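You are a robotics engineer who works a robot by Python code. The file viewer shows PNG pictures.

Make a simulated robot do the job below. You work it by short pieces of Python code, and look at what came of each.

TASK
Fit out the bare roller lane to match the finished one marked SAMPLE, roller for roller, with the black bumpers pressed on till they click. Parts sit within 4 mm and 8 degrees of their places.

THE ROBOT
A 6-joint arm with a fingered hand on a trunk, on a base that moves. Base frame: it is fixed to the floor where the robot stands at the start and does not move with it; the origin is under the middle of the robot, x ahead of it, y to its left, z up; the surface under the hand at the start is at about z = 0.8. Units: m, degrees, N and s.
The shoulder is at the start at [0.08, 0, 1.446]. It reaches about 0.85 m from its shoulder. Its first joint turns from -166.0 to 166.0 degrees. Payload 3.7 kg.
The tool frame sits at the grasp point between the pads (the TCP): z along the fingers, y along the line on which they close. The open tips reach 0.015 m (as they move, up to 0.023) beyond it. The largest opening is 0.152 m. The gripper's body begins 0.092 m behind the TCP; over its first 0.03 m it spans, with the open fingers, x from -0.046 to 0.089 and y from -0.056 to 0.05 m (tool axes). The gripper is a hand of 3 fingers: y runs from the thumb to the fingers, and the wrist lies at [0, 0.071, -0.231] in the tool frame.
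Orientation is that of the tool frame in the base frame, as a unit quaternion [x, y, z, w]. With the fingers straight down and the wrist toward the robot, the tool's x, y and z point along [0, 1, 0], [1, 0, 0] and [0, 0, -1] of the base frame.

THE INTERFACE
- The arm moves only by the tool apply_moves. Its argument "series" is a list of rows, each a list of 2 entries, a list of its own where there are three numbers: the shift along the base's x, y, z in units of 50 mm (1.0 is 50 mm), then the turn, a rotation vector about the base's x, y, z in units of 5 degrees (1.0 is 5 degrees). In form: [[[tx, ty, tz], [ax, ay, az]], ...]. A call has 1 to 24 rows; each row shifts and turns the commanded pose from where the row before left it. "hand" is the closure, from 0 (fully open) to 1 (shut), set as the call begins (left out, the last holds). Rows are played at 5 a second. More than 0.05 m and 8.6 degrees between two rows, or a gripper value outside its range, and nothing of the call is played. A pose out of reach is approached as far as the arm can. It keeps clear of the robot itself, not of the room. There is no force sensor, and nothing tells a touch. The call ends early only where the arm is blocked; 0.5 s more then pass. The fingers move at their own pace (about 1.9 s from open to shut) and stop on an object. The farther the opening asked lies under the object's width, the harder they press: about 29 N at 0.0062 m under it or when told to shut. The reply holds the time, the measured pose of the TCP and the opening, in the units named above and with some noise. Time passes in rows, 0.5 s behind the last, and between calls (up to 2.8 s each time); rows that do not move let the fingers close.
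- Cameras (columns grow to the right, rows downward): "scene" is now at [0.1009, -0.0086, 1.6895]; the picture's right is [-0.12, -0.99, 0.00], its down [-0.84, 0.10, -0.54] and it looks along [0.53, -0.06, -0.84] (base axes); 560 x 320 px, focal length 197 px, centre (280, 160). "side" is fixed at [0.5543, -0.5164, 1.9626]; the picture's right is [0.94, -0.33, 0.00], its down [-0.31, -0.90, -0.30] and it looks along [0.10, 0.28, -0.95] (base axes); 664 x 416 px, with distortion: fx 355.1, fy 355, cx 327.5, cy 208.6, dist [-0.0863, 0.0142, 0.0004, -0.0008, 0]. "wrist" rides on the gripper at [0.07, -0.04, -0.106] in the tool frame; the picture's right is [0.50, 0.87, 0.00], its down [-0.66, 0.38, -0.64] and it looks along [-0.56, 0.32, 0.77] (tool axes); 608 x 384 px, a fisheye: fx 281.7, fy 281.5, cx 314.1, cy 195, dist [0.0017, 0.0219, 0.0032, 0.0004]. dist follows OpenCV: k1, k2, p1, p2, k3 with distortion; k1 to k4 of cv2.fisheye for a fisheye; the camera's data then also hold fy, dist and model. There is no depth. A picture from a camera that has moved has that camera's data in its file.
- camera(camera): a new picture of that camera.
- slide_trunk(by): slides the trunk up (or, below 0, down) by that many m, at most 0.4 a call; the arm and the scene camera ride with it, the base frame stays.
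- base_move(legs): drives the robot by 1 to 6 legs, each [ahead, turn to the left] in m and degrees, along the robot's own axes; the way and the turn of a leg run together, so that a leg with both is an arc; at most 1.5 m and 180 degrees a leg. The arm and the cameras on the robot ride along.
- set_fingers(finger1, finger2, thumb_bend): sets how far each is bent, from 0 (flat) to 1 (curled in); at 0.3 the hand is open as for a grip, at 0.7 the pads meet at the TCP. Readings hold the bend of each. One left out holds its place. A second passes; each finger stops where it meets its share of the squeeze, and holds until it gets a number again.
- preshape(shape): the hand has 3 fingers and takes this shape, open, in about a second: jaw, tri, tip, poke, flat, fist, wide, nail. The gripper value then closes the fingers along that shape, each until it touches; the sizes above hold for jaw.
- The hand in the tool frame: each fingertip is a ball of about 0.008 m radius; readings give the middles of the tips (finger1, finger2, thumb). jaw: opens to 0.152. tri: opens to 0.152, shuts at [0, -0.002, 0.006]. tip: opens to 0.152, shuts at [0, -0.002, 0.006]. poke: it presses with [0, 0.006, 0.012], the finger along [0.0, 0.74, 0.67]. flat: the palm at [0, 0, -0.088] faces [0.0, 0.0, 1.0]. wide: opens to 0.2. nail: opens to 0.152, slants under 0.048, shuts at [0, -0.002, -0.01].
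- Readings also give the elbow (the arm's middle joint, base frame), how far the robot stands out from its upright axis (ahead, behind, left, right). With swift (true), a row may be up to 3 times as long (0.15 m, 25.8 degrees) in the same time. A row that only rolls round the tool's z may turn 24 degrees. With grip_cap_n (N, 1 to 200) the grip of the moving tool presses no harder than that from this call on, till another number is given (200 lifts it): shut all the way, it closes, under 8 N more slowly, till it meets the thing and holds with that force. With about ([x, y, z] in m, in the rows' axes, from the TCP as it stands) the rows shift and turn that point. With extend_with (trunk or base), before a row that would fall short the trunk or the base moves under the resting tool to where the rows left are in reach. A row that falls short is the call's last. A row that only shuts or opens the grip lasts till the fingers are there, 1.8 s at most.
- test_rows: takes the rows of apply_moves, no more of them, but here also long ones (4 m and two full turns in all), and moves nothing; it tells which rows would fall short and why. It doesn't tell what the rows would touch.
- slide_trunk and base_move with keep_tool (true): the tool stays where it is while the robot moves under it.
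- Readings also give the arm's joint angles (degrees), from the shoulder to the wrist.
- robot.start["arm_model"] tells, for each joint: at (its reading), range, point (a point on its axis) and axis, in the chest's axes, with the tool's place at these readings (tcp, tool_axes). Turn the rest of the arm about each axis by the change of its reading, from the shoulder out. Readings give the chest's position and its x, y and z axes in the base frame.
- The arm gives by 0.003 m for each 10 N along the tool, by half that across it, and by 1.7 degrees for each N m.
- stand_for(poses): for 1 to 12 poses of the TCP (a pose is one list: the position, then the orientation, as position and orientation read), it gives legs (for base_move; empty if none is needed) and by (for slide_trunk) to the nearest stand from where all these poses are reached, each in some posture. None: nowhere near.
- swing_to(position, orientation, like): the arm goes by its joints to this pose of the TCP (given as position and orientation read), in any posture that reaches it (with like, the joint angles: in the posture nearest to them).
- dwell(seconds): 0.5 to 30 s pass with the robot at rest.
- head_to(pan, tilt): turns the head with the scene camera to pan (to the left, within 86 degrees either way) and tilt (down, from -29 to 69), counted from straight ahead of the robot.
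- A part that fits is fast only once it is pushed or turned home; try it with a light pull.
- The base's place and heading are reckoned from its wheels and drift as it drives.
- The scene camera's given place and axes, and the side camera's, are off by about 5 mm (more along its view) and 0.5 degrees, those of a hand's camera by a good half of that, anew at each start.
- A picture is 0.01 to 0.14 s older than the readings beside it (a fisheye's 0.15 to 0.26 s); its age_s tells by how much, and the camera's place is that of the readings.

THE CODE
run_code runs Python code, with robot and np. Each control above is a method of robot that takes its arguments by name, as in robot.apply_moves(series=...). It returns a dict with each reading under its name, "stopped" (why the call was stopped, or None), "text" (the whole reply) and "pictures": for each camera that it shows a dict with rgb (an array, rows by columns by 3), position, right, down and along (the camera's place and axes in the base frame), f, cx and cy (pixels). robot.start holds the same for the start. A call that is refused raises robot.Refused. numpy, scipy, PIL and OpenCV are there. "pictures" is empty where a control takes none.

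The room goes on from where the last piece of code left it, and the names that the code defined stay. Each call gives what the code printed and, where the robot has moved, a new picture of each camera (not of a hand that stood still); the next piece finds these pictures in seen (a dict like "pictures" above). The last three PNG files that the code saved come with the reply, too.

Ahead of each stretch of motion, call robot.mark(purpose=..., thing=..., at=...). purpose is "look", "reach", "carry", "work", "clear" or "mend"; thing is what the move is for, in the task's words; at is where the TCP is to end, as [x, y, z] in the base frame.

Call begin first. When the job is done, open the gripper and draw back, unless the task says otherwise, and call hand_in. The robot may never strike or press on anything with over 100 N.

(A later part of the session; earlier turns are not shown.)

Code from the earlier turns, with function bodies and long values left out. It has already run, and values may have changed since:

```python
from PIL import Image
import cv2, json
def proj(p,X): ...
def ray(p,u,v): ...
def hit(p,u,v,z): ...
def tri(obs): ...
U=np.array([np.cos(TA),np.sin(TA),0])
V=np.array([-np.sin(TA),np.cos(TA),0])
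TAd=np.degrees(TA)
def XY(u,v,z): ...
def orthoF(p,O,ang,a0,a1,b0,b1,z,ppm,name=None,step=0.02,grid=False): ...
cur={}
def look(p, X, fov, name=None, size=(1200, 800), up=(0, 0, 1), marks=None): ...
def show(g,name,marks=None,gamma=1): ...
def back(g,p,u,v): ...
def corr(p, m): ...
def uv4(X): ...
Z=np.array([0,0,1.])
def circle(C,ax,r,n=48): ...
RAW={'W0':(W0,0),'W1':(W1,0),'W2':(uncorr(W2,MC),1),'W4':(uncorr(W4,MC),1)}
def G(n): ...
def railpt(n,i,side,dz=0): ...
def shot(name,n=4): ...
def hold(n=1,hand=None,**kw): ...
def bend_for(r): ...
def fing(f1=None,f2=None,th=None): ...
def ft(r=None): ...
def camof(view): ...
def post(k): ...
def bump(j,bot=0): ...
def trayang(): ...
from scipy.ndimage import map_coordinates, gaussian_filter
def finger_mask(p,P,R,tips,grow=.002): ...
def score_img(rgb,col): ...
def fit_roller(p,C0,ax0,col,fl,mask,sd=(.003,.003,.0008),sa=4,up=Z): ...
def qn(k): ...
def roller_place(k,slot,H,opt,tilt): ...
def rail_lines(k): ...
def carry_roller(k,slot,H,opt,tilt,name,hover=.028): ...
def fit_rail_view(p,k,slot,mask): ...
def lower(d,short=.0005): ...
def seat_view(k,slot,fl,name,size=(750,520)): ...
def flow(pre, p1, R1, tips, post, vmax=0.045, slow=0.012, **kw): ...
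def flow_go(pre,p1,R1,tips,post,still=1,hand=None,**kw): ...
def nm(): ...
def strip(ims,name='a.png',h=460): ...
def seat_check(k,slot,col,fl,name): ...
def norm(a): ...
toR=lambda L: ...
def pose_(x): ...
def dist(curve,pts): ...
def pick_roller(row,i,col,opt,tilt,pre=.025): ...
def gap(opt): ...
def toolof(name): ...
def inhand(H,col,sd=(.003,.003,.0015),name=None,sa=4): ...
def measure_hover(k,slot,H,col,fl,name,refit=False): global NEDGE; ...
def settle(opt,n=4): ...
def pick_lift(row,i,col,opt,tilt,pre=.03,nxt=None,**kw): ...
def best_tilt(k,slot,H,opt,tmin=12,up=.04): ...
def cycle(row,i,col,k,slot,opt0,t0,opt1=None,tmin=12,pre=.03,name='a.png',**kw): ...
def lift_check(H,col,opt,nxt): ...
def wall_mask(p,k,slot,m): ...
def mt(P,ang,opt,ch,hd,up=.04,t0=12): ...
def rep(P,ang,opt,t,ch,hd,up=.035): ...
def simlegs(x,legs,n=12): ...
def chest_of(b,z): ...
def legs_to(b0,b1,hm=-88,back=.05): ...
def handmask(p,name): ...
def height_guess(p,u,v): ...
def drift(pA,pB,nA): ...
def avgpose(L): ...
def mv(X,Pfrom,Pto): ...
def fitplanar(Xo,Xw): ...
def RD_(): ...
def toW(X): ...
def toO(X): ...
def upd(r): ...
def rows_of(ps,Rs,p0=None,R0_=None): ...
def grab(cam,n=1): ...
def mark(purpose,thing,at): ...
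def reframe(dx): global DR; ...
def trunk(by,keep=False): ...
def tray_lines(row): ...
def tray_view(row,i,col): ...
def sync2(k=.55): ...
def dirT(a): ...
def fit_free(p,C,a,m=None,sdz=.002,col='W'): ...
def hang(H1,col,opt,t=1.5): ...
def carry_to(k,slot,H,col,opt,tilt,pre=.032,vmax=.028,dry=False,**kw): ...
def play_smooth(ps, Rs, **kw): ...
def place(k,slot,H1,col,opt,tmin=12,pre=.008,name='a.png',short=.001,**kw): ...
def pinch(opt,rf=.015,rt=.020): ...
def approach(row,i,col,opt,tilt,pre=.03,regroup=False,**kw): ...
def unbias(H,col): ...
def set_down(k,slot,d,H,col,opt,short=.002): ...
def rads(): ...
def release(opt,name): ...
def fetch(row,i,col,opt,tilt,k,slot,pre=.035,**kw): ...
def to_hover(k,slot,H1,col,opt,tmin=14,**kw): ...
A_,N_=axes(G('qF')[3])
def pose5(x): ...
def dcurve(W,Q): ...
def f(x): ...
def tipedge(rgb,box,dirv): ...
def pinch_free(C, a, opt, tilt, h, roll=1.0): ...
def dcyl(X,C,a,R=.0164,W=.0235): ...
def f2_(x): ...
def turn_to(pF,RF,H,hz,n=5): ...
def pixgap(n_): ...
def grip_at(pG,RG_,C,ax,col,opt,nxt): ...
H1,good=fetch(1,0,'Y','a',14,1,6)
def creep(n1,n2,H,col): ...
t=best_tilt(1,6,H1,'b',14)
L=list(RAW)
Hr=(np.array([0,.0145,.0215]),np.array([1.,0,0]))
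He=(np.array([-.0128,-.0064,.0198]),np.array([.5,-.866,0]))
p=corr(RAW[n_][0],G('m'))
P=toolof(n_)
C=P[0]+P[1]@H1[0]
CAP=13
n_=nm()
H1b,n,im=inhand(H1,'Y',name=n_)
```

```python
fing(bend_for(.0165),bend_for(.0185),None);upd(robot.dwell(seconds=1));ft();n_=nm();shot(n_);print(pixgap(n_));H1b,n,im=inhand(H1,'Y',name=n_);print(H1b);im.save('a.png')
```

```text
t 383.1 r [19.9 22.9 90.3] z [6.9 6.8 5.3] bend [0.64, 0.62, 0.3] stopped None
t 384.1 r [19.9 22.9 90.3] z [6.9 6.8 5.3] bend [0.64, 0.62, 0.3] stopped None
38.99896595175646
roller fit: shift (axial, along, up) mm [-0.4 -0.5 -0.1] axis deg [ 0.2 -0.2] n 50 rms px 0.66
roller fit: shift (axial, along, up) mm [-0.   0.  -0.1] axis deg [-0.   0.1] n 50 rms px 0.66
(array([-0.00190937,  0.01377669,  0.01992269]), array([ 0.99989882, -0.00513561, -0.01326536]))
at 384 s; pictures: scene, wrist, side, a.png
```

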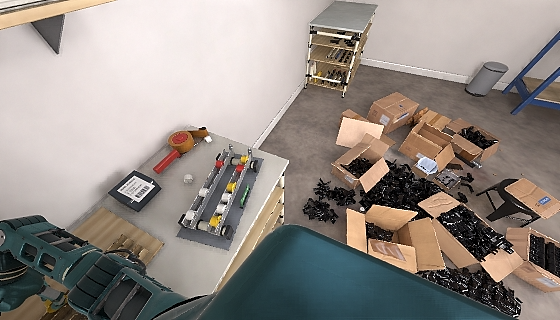

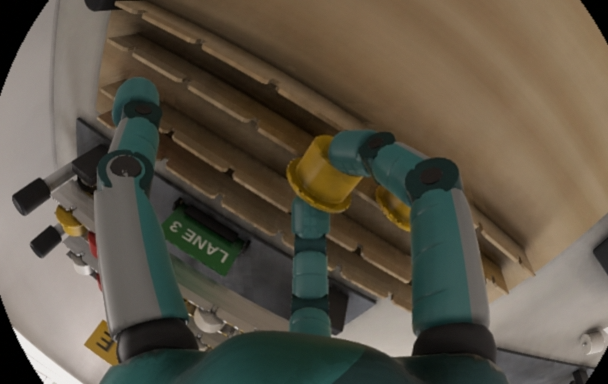

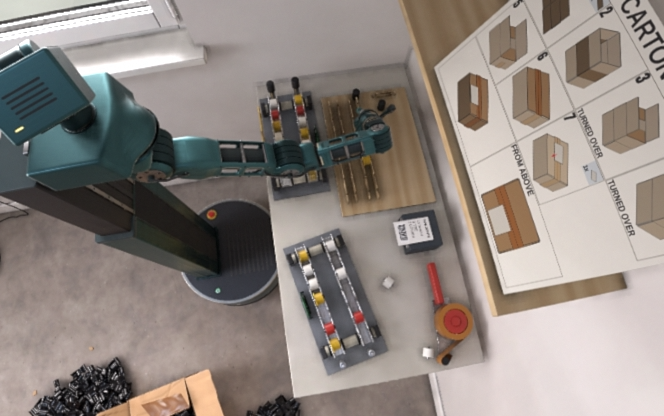

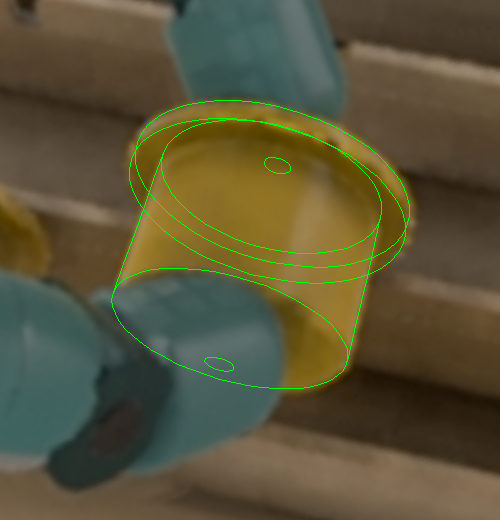

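```python
H1=H1b;d,H2=to_hover(1,6,H1,'Y','b',tmin=15,vmax=.028);print(NEDGE,gap('b'),pixgap(list(RAW)[-1]))
```

```text
tilt 15
{'arm': 0.042, 'tip': 0.023, 'margin': 5.0, 'zmax': 1.031, 'q': [19.0, 27.0, 113.0, -46.0, -100.0, -145.0]}
t 388.8 err [0.1 1.1 0.1] [-0.44 -0.09 -0.1 ] q [   6.2   46.1   86.9   -1.2 -109.9  -23. ] chest [ 0.20886131 -0.04395629  1.2588    ] bend [0.64, 0.62, 0.3] open 0.0871
t 393.2 err [0.9 1.1 0.7] [ 0.04  0.12 -0.06] q [  18.9   25.7  111.9  -45.7  -98.3 -143. ] chest [ 0.20866193 -0.04405751  1.2588    ] bend [0.64, 0.62, 0.3] open 0.0871
t 393.2 r [19.9 22.9 90.3] z [6.9 6.8 5.3] bend [0.64, 0.62, 0.3] stopped None
roller fit: shift (axial, along, up) mm [ 0.4 -0.4  0.1] axis deg [-0.5 -0.2] n 50 rms px 0.35
rail in view: dn 1.1 (score 55) ds -1.4 (score 22) n 142
to go: along -0.6 across 1.0 down 33.9; axis yaw -0.2 tilt -0.1
roller fit: shift (axial, along, up) mm [ 0.5 -0.4  0.2] axis deg [-0.4 -0.3] n 50 rms px 0.35
roller fit: shift (axial, along, up) mm [ 0.1 -0.   0.1] axis deg [-0.1 -0.3] n 50 rms px 0.34
(array([-0.00132814,  0.01322425,  0.01969637]), array([ 9.99933269e-01, -1.15498058e-02,  2.42844418e-04])) 50
roller fit: shift (axial, along, up) mm [0. 0. 0.] axis deg [ 0.  -0.1] n 50 rms px 0.35
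rail in view: dn 1.1 (score 56) ds -1.4 (score 22) n 141
to go: along -0.1 across 1.6 down 34.2; axis yaw 0.4 tilt 0.5
50 36.70136237253325 38.790589859719105
at 393 s; pictures: scene, wrist, side, a.png
```

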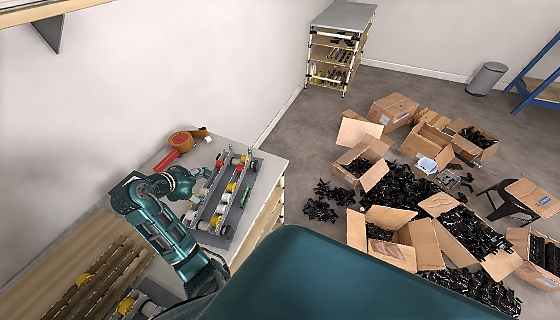

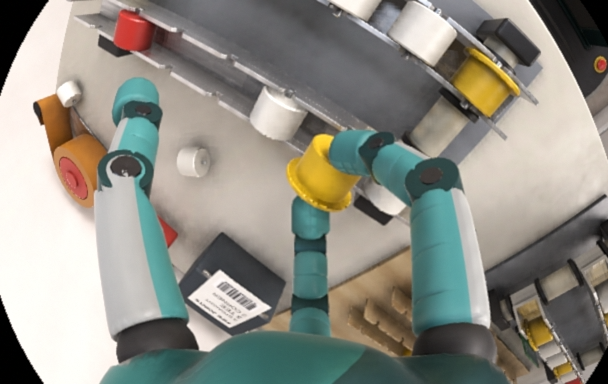

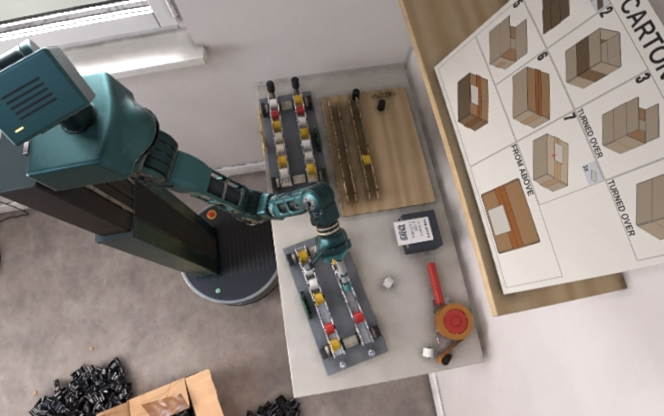

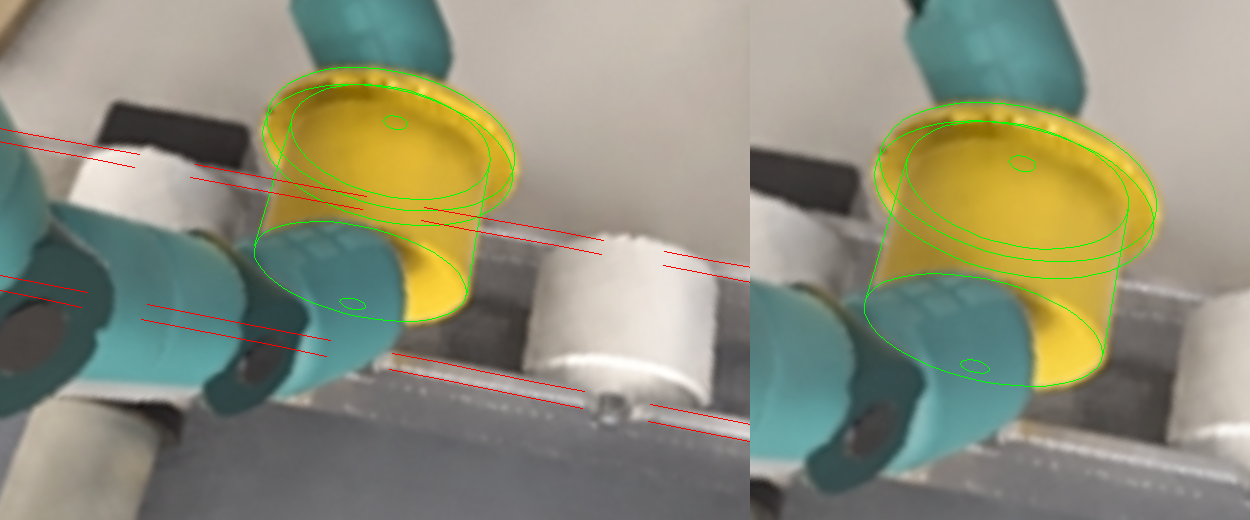

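```python
ok_,im2=set_down(1,6,d+A_*.0006-N_*.0002,H2,'Y','b',short=.002);p=shot(nm());T_=railpt('qF',2,0,-.0063)
strip([im2,show(look(p,T_,.13,None,(750,600),up=Z),None,None,.8)],'a.png',h=600)
```

```text
t 394.7 err [-0.9  0.3  0.5] [-0.18  0.07  0.38] q [  18.5   22.9  108.4  -45.8  -94.2 -138.6] chest [ 0.20856254 -0.04415812  1.2589    ] bend [0.64, 0.62, 0.3] open 0.0874
t 394.7 r [19.9 22.5 90.3] z [6.9 7.2 5.3] bend [0.64, 0.62, 0.3] stopped None
roller fit: shift (axial, along, up) mm [-0.1  0.1  0.2] axis deg [ 0.4 -0.7] n 42 rms px 0.49
stands 0.4 above aim
t 396.0 r [30.8 31.8 90.3] z [6.4 5.8 5.3] bend [0.58, 0.58, 0.3] stopped None
at 396 s; pictures: scene, wrist, side, a.png
```

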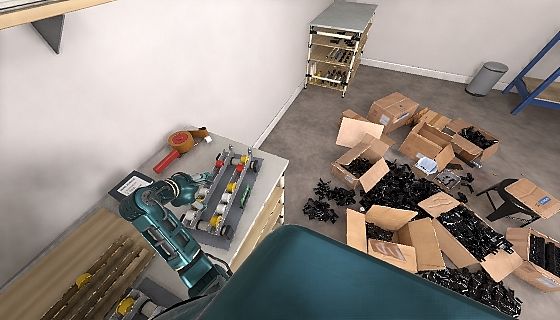

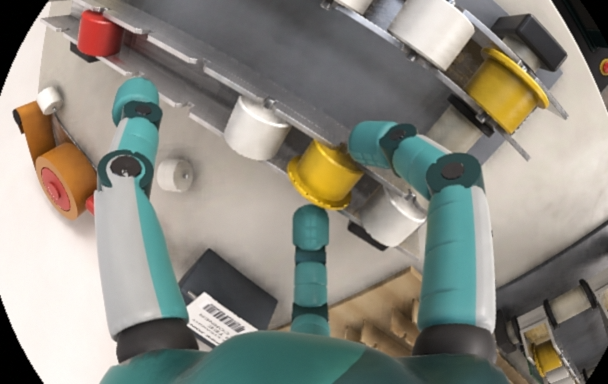

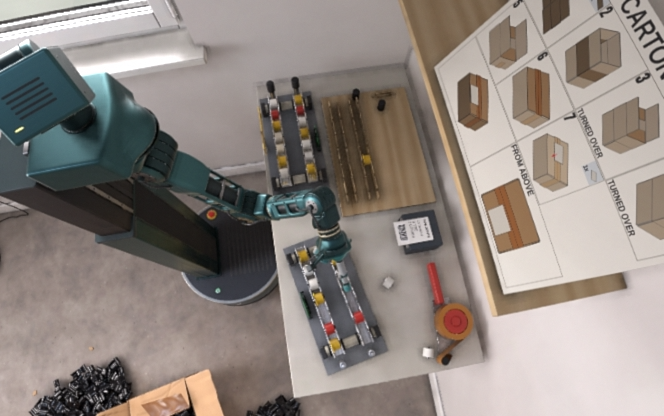

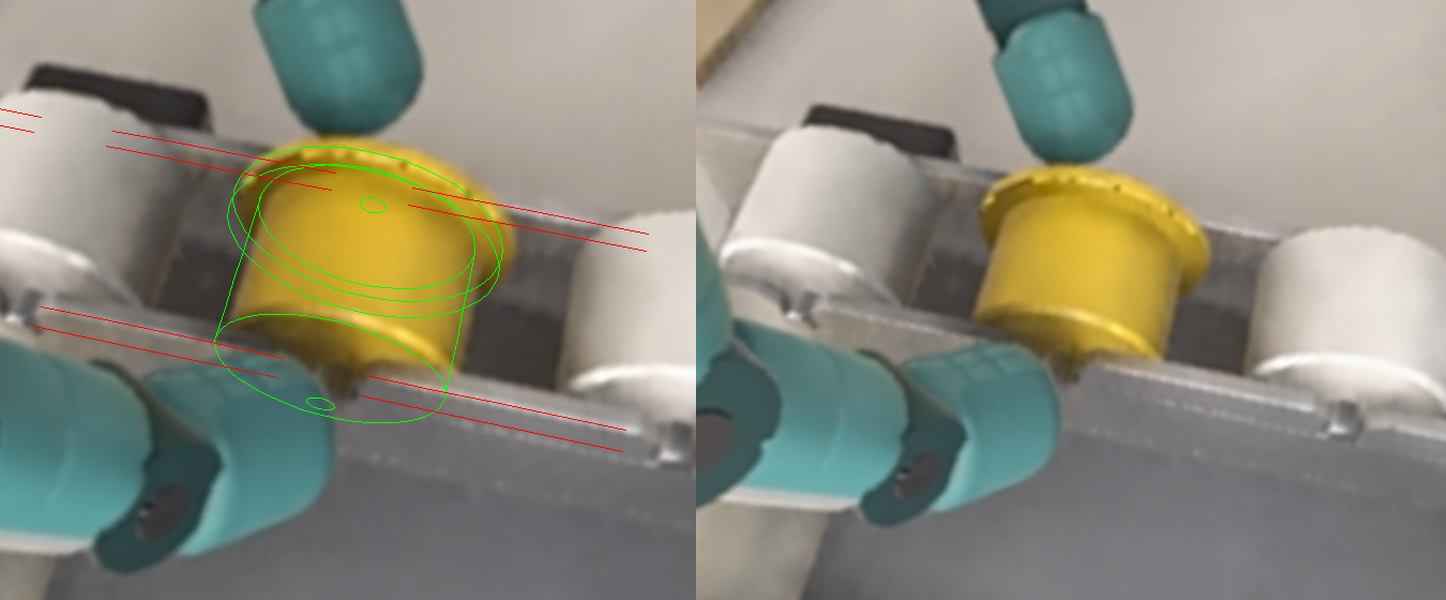

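```python
CAP=12
H1,good=fetch(1,-1,'Y','a',14,1,3,pre=.038);print('pixgap',pixgap(list(RAW)[-1]))
```

```text
{'arm': 0.041, 'tip': 0.03, 'margin': 5.0, 'zmax': 0.972, 'q': [3.0, 53.0, 48.0, 55.0, -98.0, 98.0]}
t 400.6 err [-1.7 -0.4 -0.4] [ 0.12 -0.   -0.17] q [   7.9   38.3   89.7   10.5 -109.5  -12. ] chest [ 0.20866254 -0.04415751  1.2588    ] bend [0.58, 0.58, 0.3] open 0.0944
t 405.0 err [-1.2  0.2 -0.2] [-0.03  0.22  0.27] q [  2.5  53.5  44.9  54.4 -96.6  95.9] chest [ 0.20866193 -0.04405751  1.2588    ] bend [0.58, 0.58, 0.3] open 0.0944
roller fit: shift (axial, along, up) mm [ 0.2 -0.5  0. ] axis deg [ 0.1 -0. ] n 47 rms px 0.46
roller fit: shift (axial, along, up) mm [ 0. -0.  0.] axis deg [0.1 0. ] n 47 rms px 0.46
roller seen at: along 0.4 across -1.0; picture pose-cmd [ 1.2 -0.1  0.2] n 47
correction [0.1 0.6 0. ] z sync 0.0
t 406.5 err [-1.6  0.7  0. ] [-0.02  0.16 -0.2 ] q [  2.4  53.4  39.6  54.  -93.1  91.8] chest [ 0.20876132 -0.0439569   1.2588    ] bend [0.58, 0.58, 0.3] open 0.0944
t 407.7 r [21.7 21.1 90.3] z [7.4 6.9 5.3] bend [0.62, 0.63, 0.3] stopped None
tip gap 36.5
t 408.7 r [22.7 21.1 90.3] z [8.4 6.9 5.3] bend [0.62, 0.63, 0.3] stopped None
gap 37.4
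t 410.2 err [ 1.4 -0.8 -0.5] [ 0.09  0.15 -0.2 ] q [  2.4  53.2  46.4  54.5 -97.   97.1] chest [ 0.20876132 -0.0439569   1.2588    ] bend [0.62, 0.63, 0.3] open 0.0883
t 410.2 r [22.7 21.1 90.3] z [8.4 6.9 5.3] bend [0.62, 0.63, 0.3] stopped None
roller fit: shift (axial, along, up) mm [ 0.  -0.8 -0.2] axis deg [ 0.5 -2.1] n 55 rms px 0.72
roller fit: shift (axial, along, up) mm [ 0. -0.  0.] axis deg [ 0.1 -0.7] n 54 rms px 0.7
n 54 gap 37.4 contact 11.6 mm from the axle, axis off by 2.8 deg
(array([4.46060464e-05, 1.37517342e-02, 1.89634882e-02]), array([0.99876377, 0.02181864, 0.04466399])) False
pixgap 39.44213765100317
at 410 s; pictures: scene, wrist, side, a.png
```

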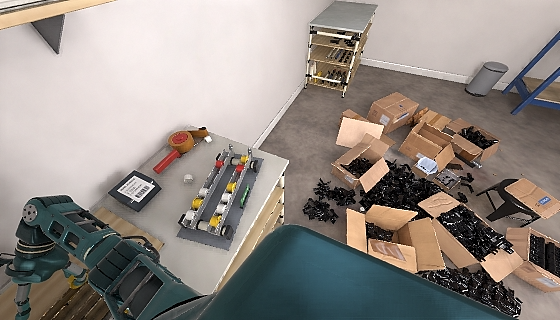

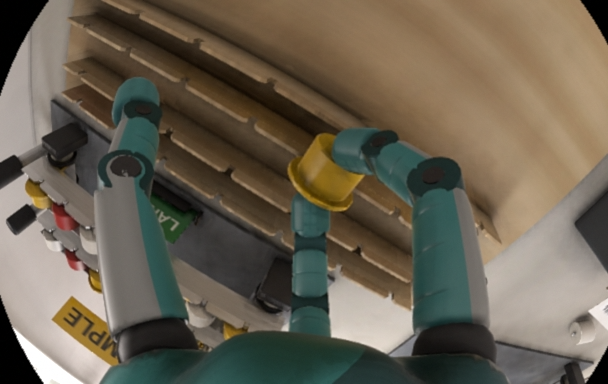

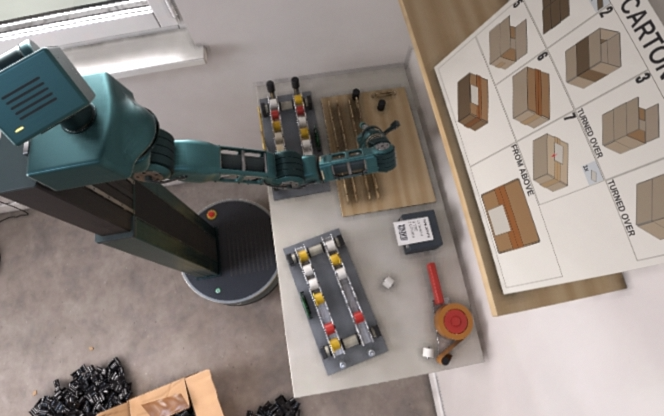

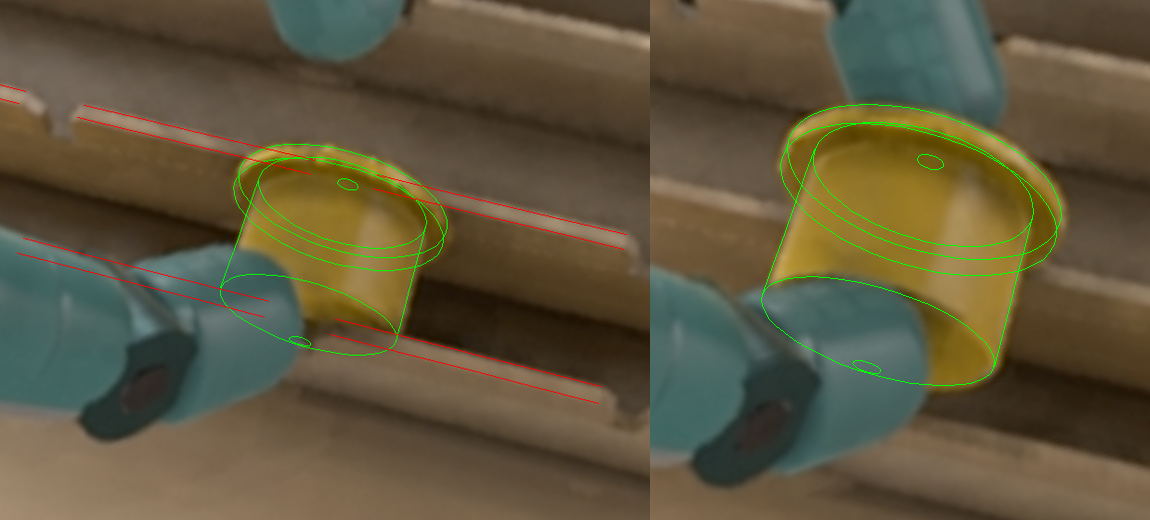

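```python
CAP=13;hold(1,grip_cap_n=CAP);fing(bend_for(.0168),bend_for(.0172),None);upd(robot.dwell(seconds=.5));n_=nm();shot(n_);pg=pixgap(n_);print(pg);H1,n,im=inhand(H1,'Y',name=n_);print(H1)
if pg<39.6 and H1[0][2]<.0205 and n>40:
    d,H2=to_hover(1,3,H1,'Y','b',tmin=15,vmax=.028);print(NEDGE,gap('b'),pixgap(list(RAW)[-1]))
```

```text
t 410.8 err [ 1.5 -0.9 -0.7] [-0.02  0.16 -0.2 ] q [  2.4  53.2  46.3  54.5 -96.9  97. ] chest [ 0.20876132 -0.0439569   1.2588    ] bend [0.63, 0.63, 0.3] open 0.0882
t 411.7 r [22.1 20.9 90.3] z [6.6 7.1 5.3] bend [0.62, 0.63, 0.3] stopped None
39.38902855247368
roller fit: shift (axial, along, up) mm [ 0.2 -0.2  0.1] axis deg [-0.2 -0.5] n 54 rms px 0.57
roller fit: shift (axial, along, up) mm [0. 0. 0.] axis deg [ 0.  -0.3] n 54 rms px 0.57
(array([0.00031754, 0.01350368, 0.0188764 ]), array([0.99807723, 0.02164073, 0.05808207]))
tilt 15
{'arm': 0.03, 'tip': 0.03, 'margin': 5.0, 'zmax': 1.041, 'q': [32.0, 40.0, 86.0, -38.0, -84.0, -147.0]}
t 416.9 err [ 0.5 -1.3 -0.4] [-0.11 -0.13 -0.05] q [  18.2   54.5   72.5    4.4 -108.2  -28.7] chest [ 0.20866132 -0.04395751  1.2588    ] bend [0.65, 0.65, 0.3] open 0.0856
t 421.3 err [-0.7 -1.  -0.6] [ 0.19  0.2  -0.26] q [  32.2   39.6   84.3  -38.7  -83.2 -145. ] chest [ 0.20866254 -0.04415751  1.2588    ] bend [0.65, 0.65, 0.3] open 0.0856
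t 421.3 r [17.4 17.  90.3] z [5.4 5.6 5.3] bend [0.65, 0.65, 0.3] stopped None
numpy/_core/fromnumeric.py:3860: RuntimeWarning: Mean of empty slice.
  return _methods._mean(a, axis=axis, dtype=dtype,
numpy/_core/_methods.py:144: RuntimeWarning: invalid value encountered in scalar divide
  ret = ret.dtype.type(ret / rcount)
roller fit: shift (axial, along, up) mm [0. 0. 0.] axis deg [0. 0.] n 0 rms px nan
rail in view: dn 1.7 (score 52) ds 0.6 (score 41) n 176
to go: along 1.8 across 0.2 down 32.8; axis yaw -0.4 tilt -0.3
roller fit: shift (axial, along, up) mm [0. 0. 0.] axis deg [0. 0.] n 0 rms px nan
roller fit: shift (axial, along, up) mm [0. 0. 0.] axis deg [0. 0.] n 0 rms px nan
(array([0.00031754, 0.01350368, 0.0188764 ]), array([0.99807723, 0.02164073, 0.05808207])) 0
roller fit: shift (axial, along, up) mm [0. 0. 0.] axis deg [0. 0.] n 0 rms px nan
rail in view: dn 1.7 (score 50) ds 0.6 (score 40) n 176
to go: along 1.8 across 0.2 down 32.8; axis yaw -0.4 tilt -0.3
0 29.824821877087548 33.45499540670464
at 421 s; pictures: scene, wrist, side, a.png
```

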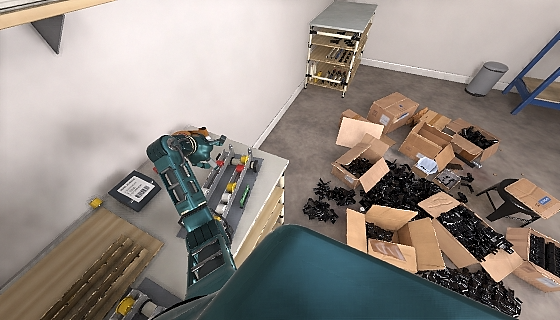

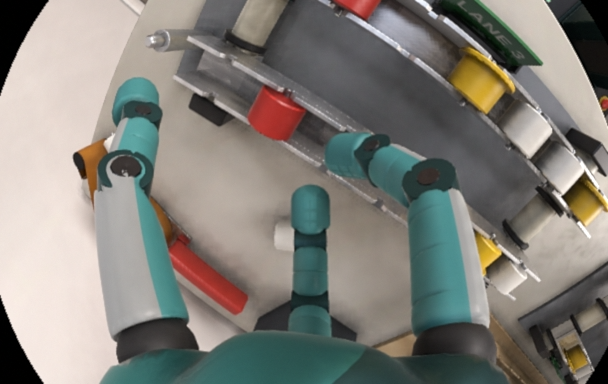

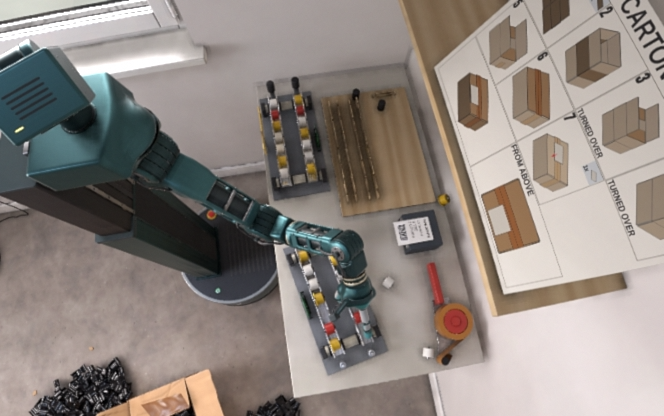

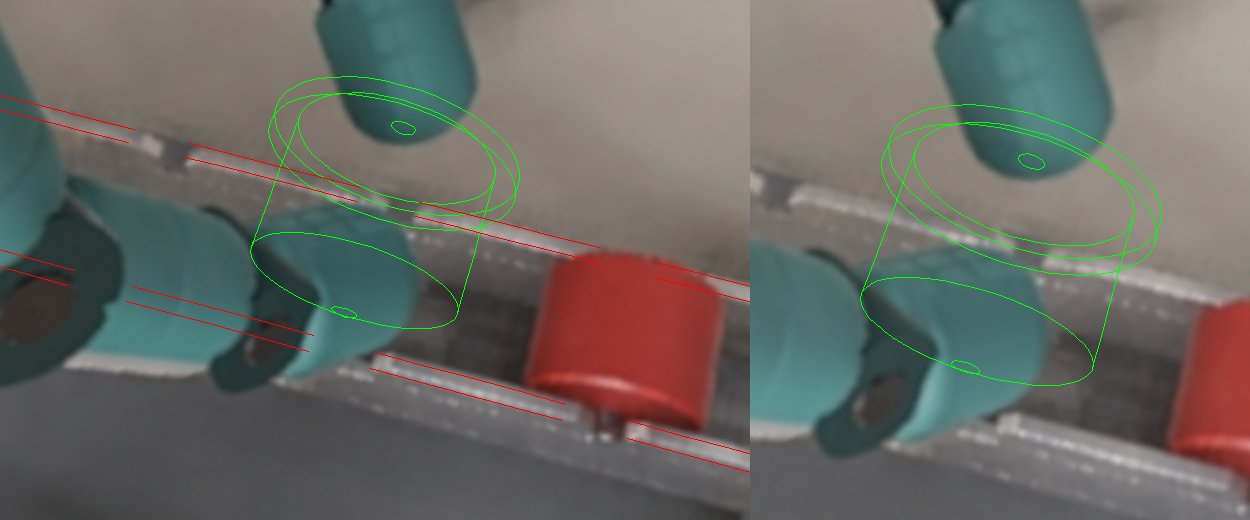

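```python
s1=grab('side',10);Sx=dict(camof('S'));Sx['rgb']=s1['rgb'];c1=grab('scene',10)
XD=hit(Sx,443.5,199.5,.815);XD2=hit(c1,95,203,.815);print(uv4(XD),uv4(XD2),uv4(tri([(Sx,443.5,199.5),(c1,95,203)])[0]))
g1=look(Sx,XD,.25,None,(750,750),up=U);g2=look(c1,XD2,.25,None,(750,750),up=Z)
strip([show(g1,None,None,.8),show(g2,None,None,.8)],'a.png',h=750)
orthoF(Sx,np.zeros(3),TAd,.45,1.15,-.68,.5,.80,1300,'b.png',step=.05)
```

```text
[ 1.0908 -0.0982  0.815 ] [ 1.0868 -0.1035  0.815 ] [ 1.0895 -0.101   0.8147]
at 421 s; pictures: a.png, b.png
```

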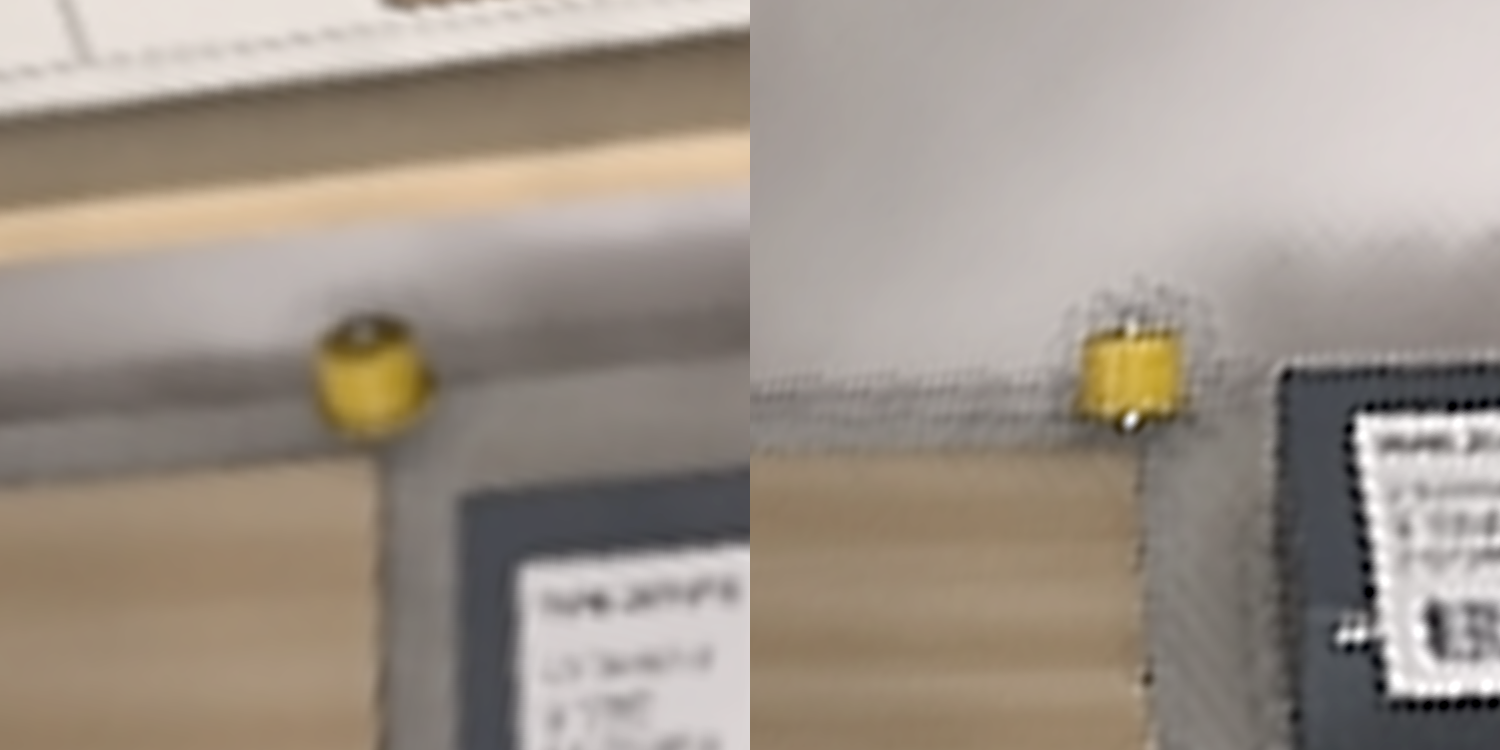

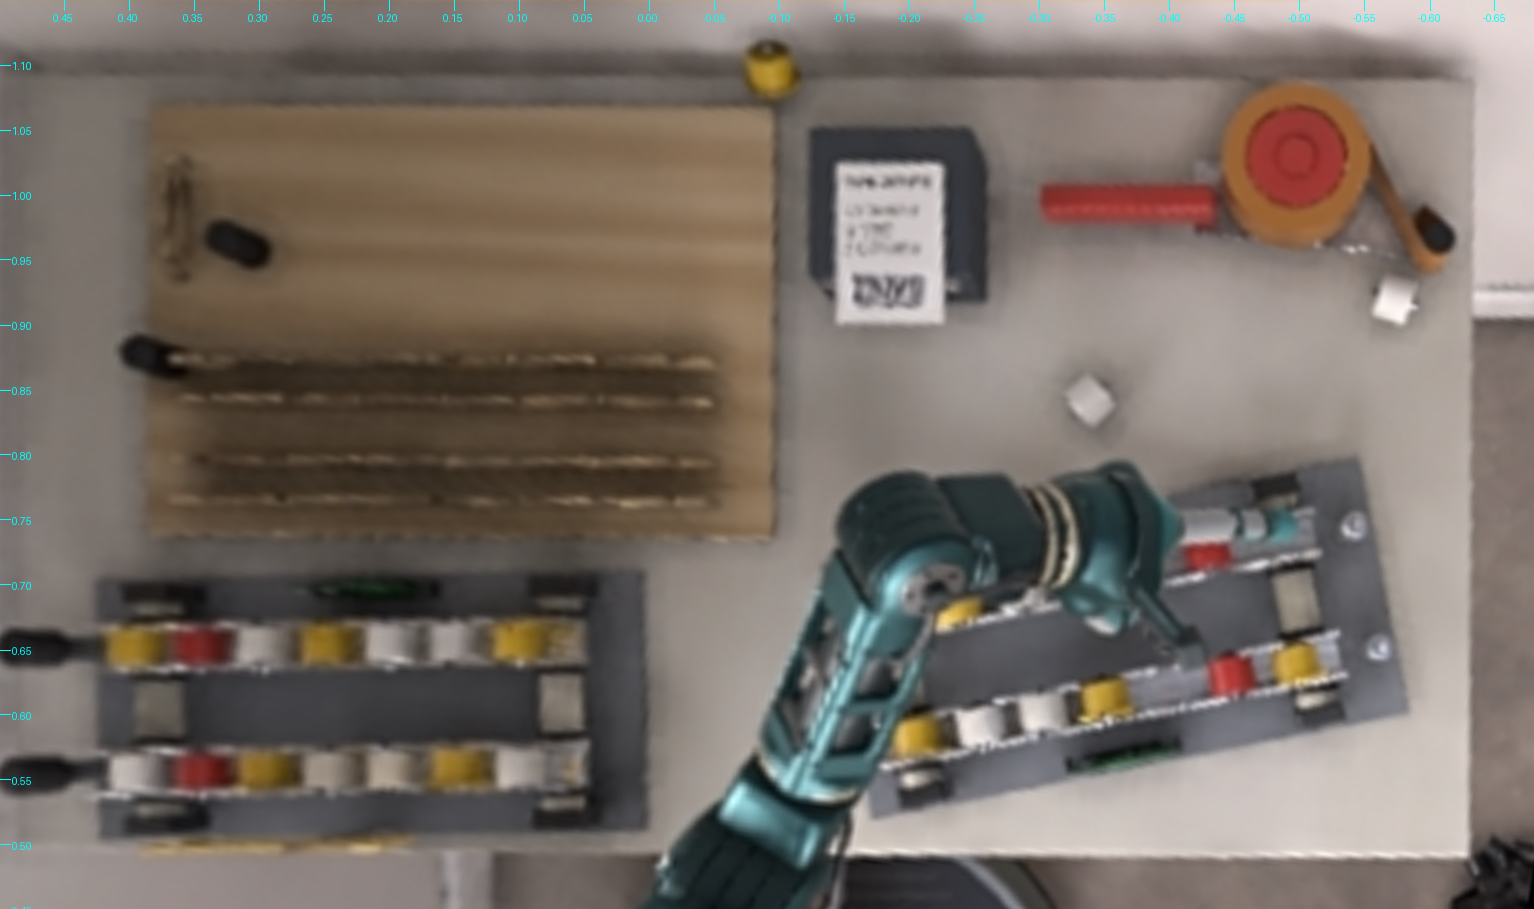

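```python
ims=[]
for n_ in [n for n in RAW if n[0]=='C']:
    print(n_,uv4(RAW[n_][0]['position']),RAW[n_][0]['along'].round(2))
g=look(c1,XY(.5,-.45,.45),.9,None,(800,800),up=Z);ims.append(show(g,None,None,.7))
p0=robot.start['pictures']['scene'];ims.append(Image.fromarray(p0['rgb']).resize((1400,800),Image.BICUBIC))
strip(ims,'a.png',h=700)
am=robot.start['arm_model']; print(am)
```

```text
C2 [0.3142 0.1391 1.4701] [ 0.53 -0.06 -0.84]
{'at': [7.03, 49.92, 0.0, 25.54, -4.99, -115.17, -7.53], 'range': [[-164.0, 164.0], [-66.0, 124.0], [0.0, 0.0], [2.0, 147.0], [-164.0, 164.0], [-115.0, 55.0], [-172.0, 172.0]], 'point': [[0.0799, 0.0, 0.0983], [0.0799, 0.0, 0.0001], [0.1577, -0.0096, -0.0659], [0.3615, -0.0347, -0.1929], [0.4332, -0.0436, -0.2478], [0.6042, -0.0647, -0.2925], [0.5592, -0.0647, -0.3461]], 'axis': [[0.0, 0.0, -1.0], [-0.1225, -0.9925, 0.0], [0.0, 0.0, 0.0], [-0.1225, -0.9925, 0.0], [0.9607, -0.1185, -0.251], [-0.1003, -0.9914, 0.0842], [-0.6428, 0.0, -0.766]], 'slides': [False, False, False, False, False, False, False], 'tcp': [0.5335, -0.0647, -0.5231], 'tool_axes': [[0.0, 1.0, 0.0], [1.0, 0.0, 0.0], [0.0, 0.0, -1.0]]}
at 421 s; pictures: a.png
```

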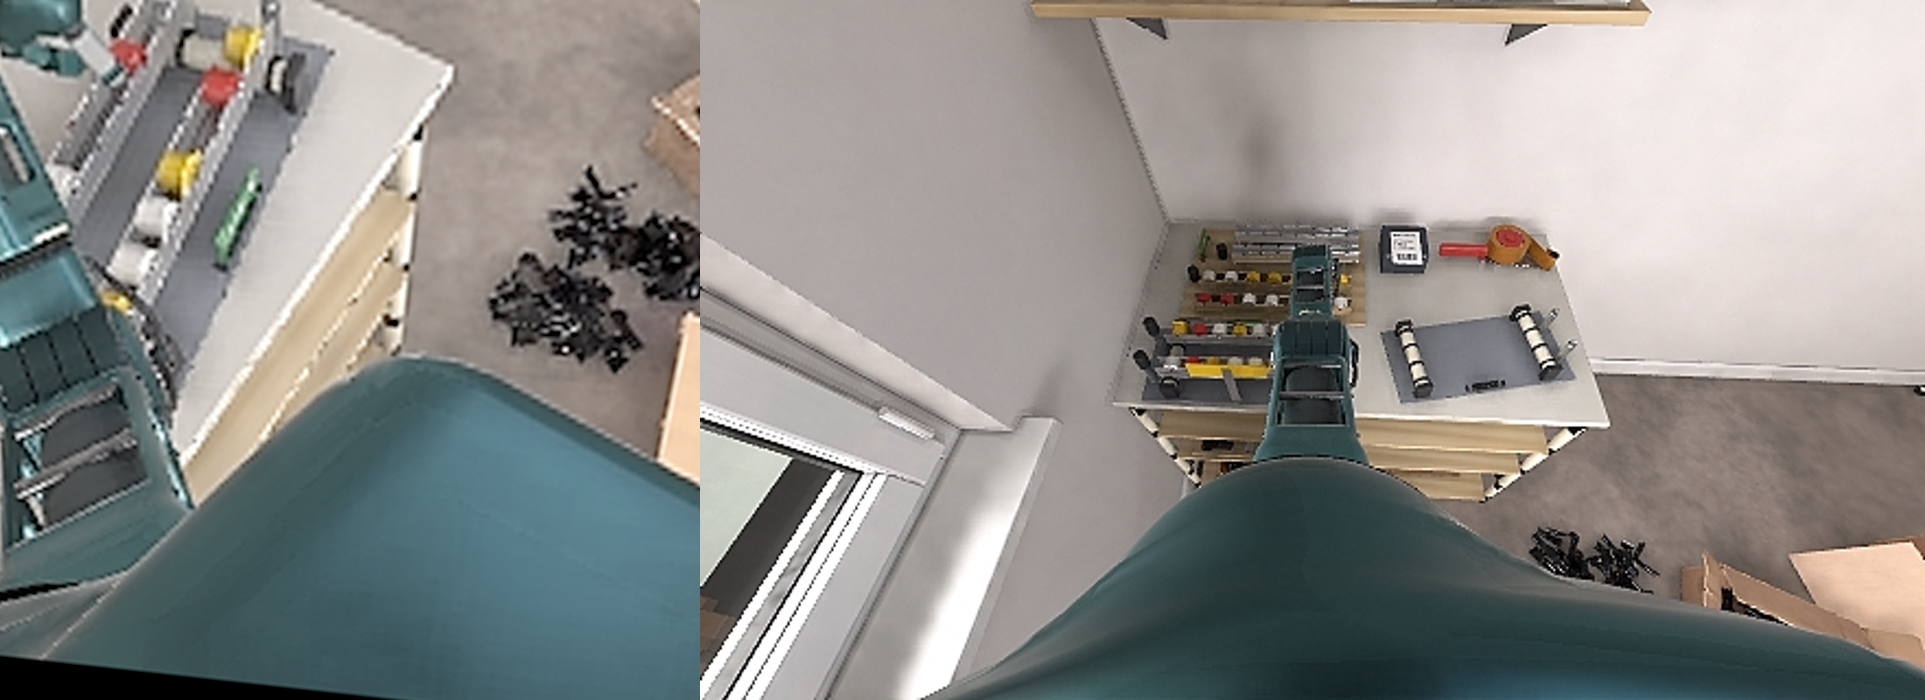

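```python
p0=dict(robot.start['pictures']['scene'])
Image.fromarray(p0['rgb'][175:240,320:430]).resize((1320,780),Image.BICUBIC).save('a.png')
Image.fromarray(p0['rgb'][175:240,180:290]).resize((1320,780),Image.BICUBIC).save('b.png')
def hitv(p,u,v,v0):
    d=ray(p,u,v);return p['position']+d*(v0-p['position']@V)/(d@V)
print(uv4(hit(p0,415,194,.797)),uv4(hit(p0,189,184,.797)))
for px in((403,197.5),(385,210),(370,220),(359,227)):
    print(px,[uv4(hitv(p0,*px,v0)) for v0 in(-.6,-.58,-.56)])
gl=look(c1,XY(.5,-.45,.45),.9,None,(800,800),up=Z)
for (x,y),(u_,v_) in zip(((413*8/7,140*8/7),(400*8/7,255*8/7),(393*8/7,320*8/7)),((403,197.5),(385,210),(370,220))):
    print(uv4(tri([(c1,*back(gl,c1,x,y)),(p0,u_,v_)])[0]))
```

```text
[ 0.5076 -0.6248  0.797 ] [0.5047 0.4832 0.797 ]
(403, 197.5) [array([ 0.5124, -0.6   ,  0.737 ]), array([ 0.4989, -0.58  ,  0.7683]), array([ 0.4854, -0.56  ,  0.7996])]
(385, 210) [array([ 0.5145, -0.6   ,  0.5333]), array([ 0.5009, -0.58  ,  0.5713]), array([ 0.4873, -0.56  ,  0.6093])]
(370, 220) [array([ 0.5195, -0.6   ,  0.3025]), array([ 0.5057, -0.58  ,  0.3481]), array([ 0.492 , -0.56  ,  0.3937])]
(359, 227) [array([ 0.5266, -0.6   ,  0.0785]), array([ 0.5127, -0.58  ,  0.1314]), array([ 0.4987, -0.56  ,  0.1844])]
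[ 0.4994 -0.5762  0.7626]
[ 0.4551 -0.4942  0.7033]
[ 0.4662 -0.5111  0.4832]
at 421 s; pictures: a.png, b.png
```

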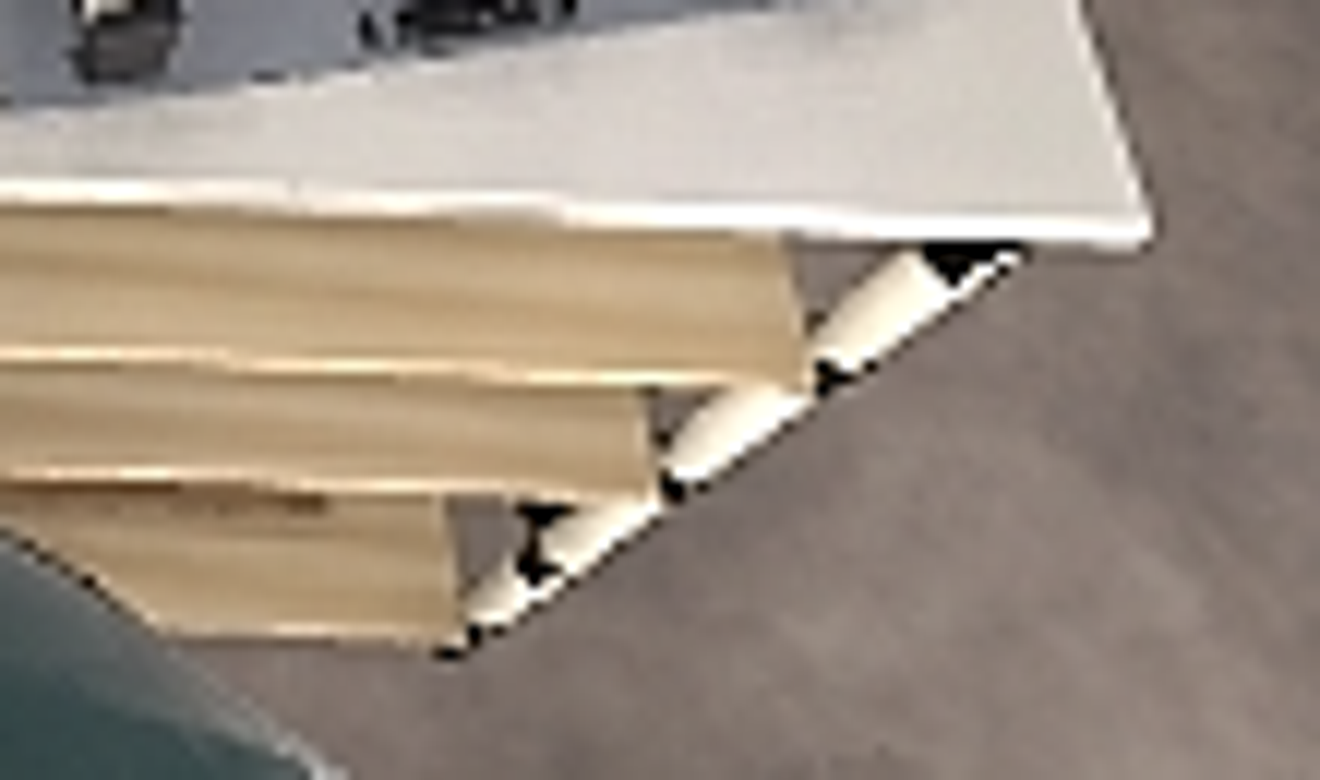

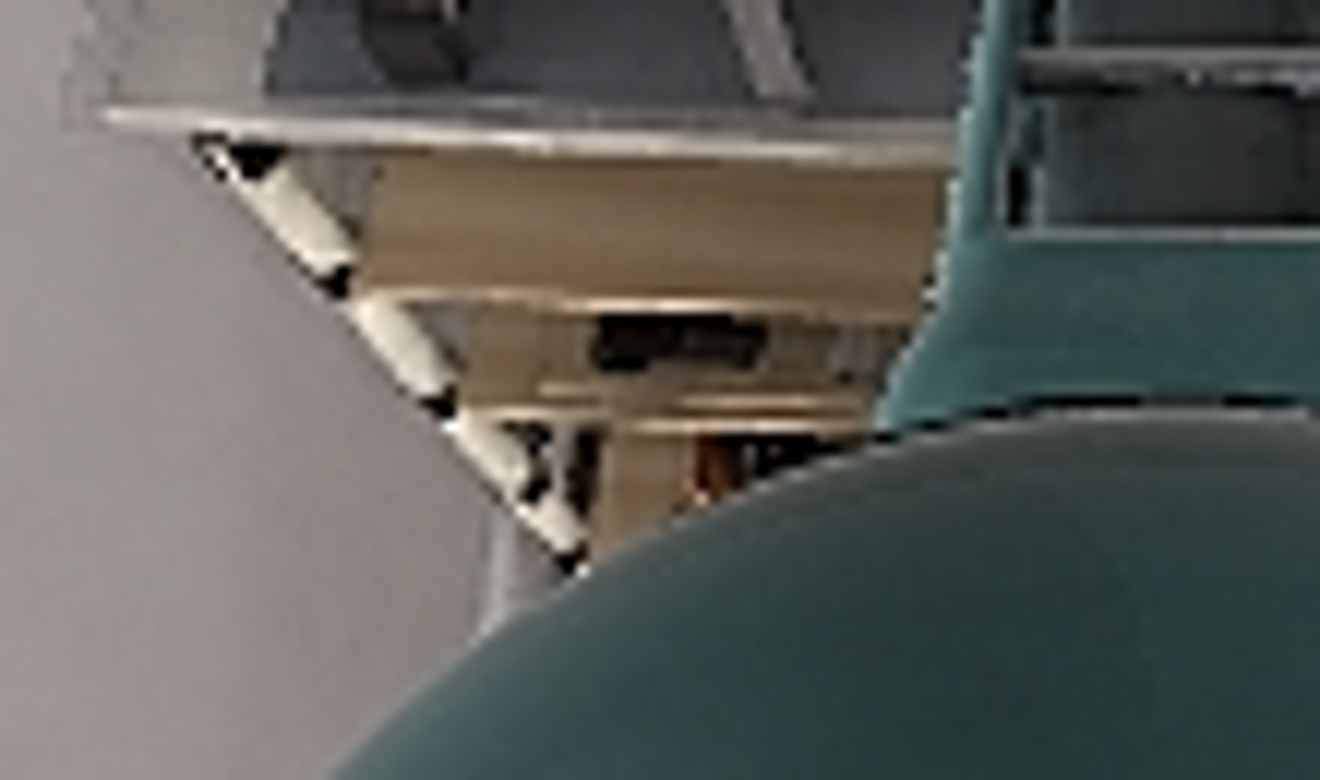

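```python
def Wv(n): return corr(RAW[n][0],G('m'))
ims=[]
for n_,k in(('W93',1),('W100',-1),('W109',-1),('W109',1)):
    p=Wv(n_);ims.append(show(look(p,post(k)-Z*.01,.06,None,(380,560),up=Z),None,[(post(k),'red')],.8))
strip(ims,'a.png',h=560)
ims=[]
for n_ in('W112','W113','W110'):
    p=Wv(n_);ims.append(show(look(p,XY(.595,.42,.89),.2,None,(600,560),up=Z),None,None,.7))
strip(ims,'b.png',h=560)
ims=[]
for n_,j in(('W72',0),('W72',1),('W102',0)):
    p=Wv(n_);ims.append(show(look(p,bump(j)-Z*.018,.08,None,(500,560),up=Z),None,[(circle(bump(j),Z,.013),'lime'),(circle(bump(j,1),Z,.013),'lime')],.5))
strip(ims,'c.png',h=560)
```

```text
at 421 s; pictures: a.png, b.png, c.png
```

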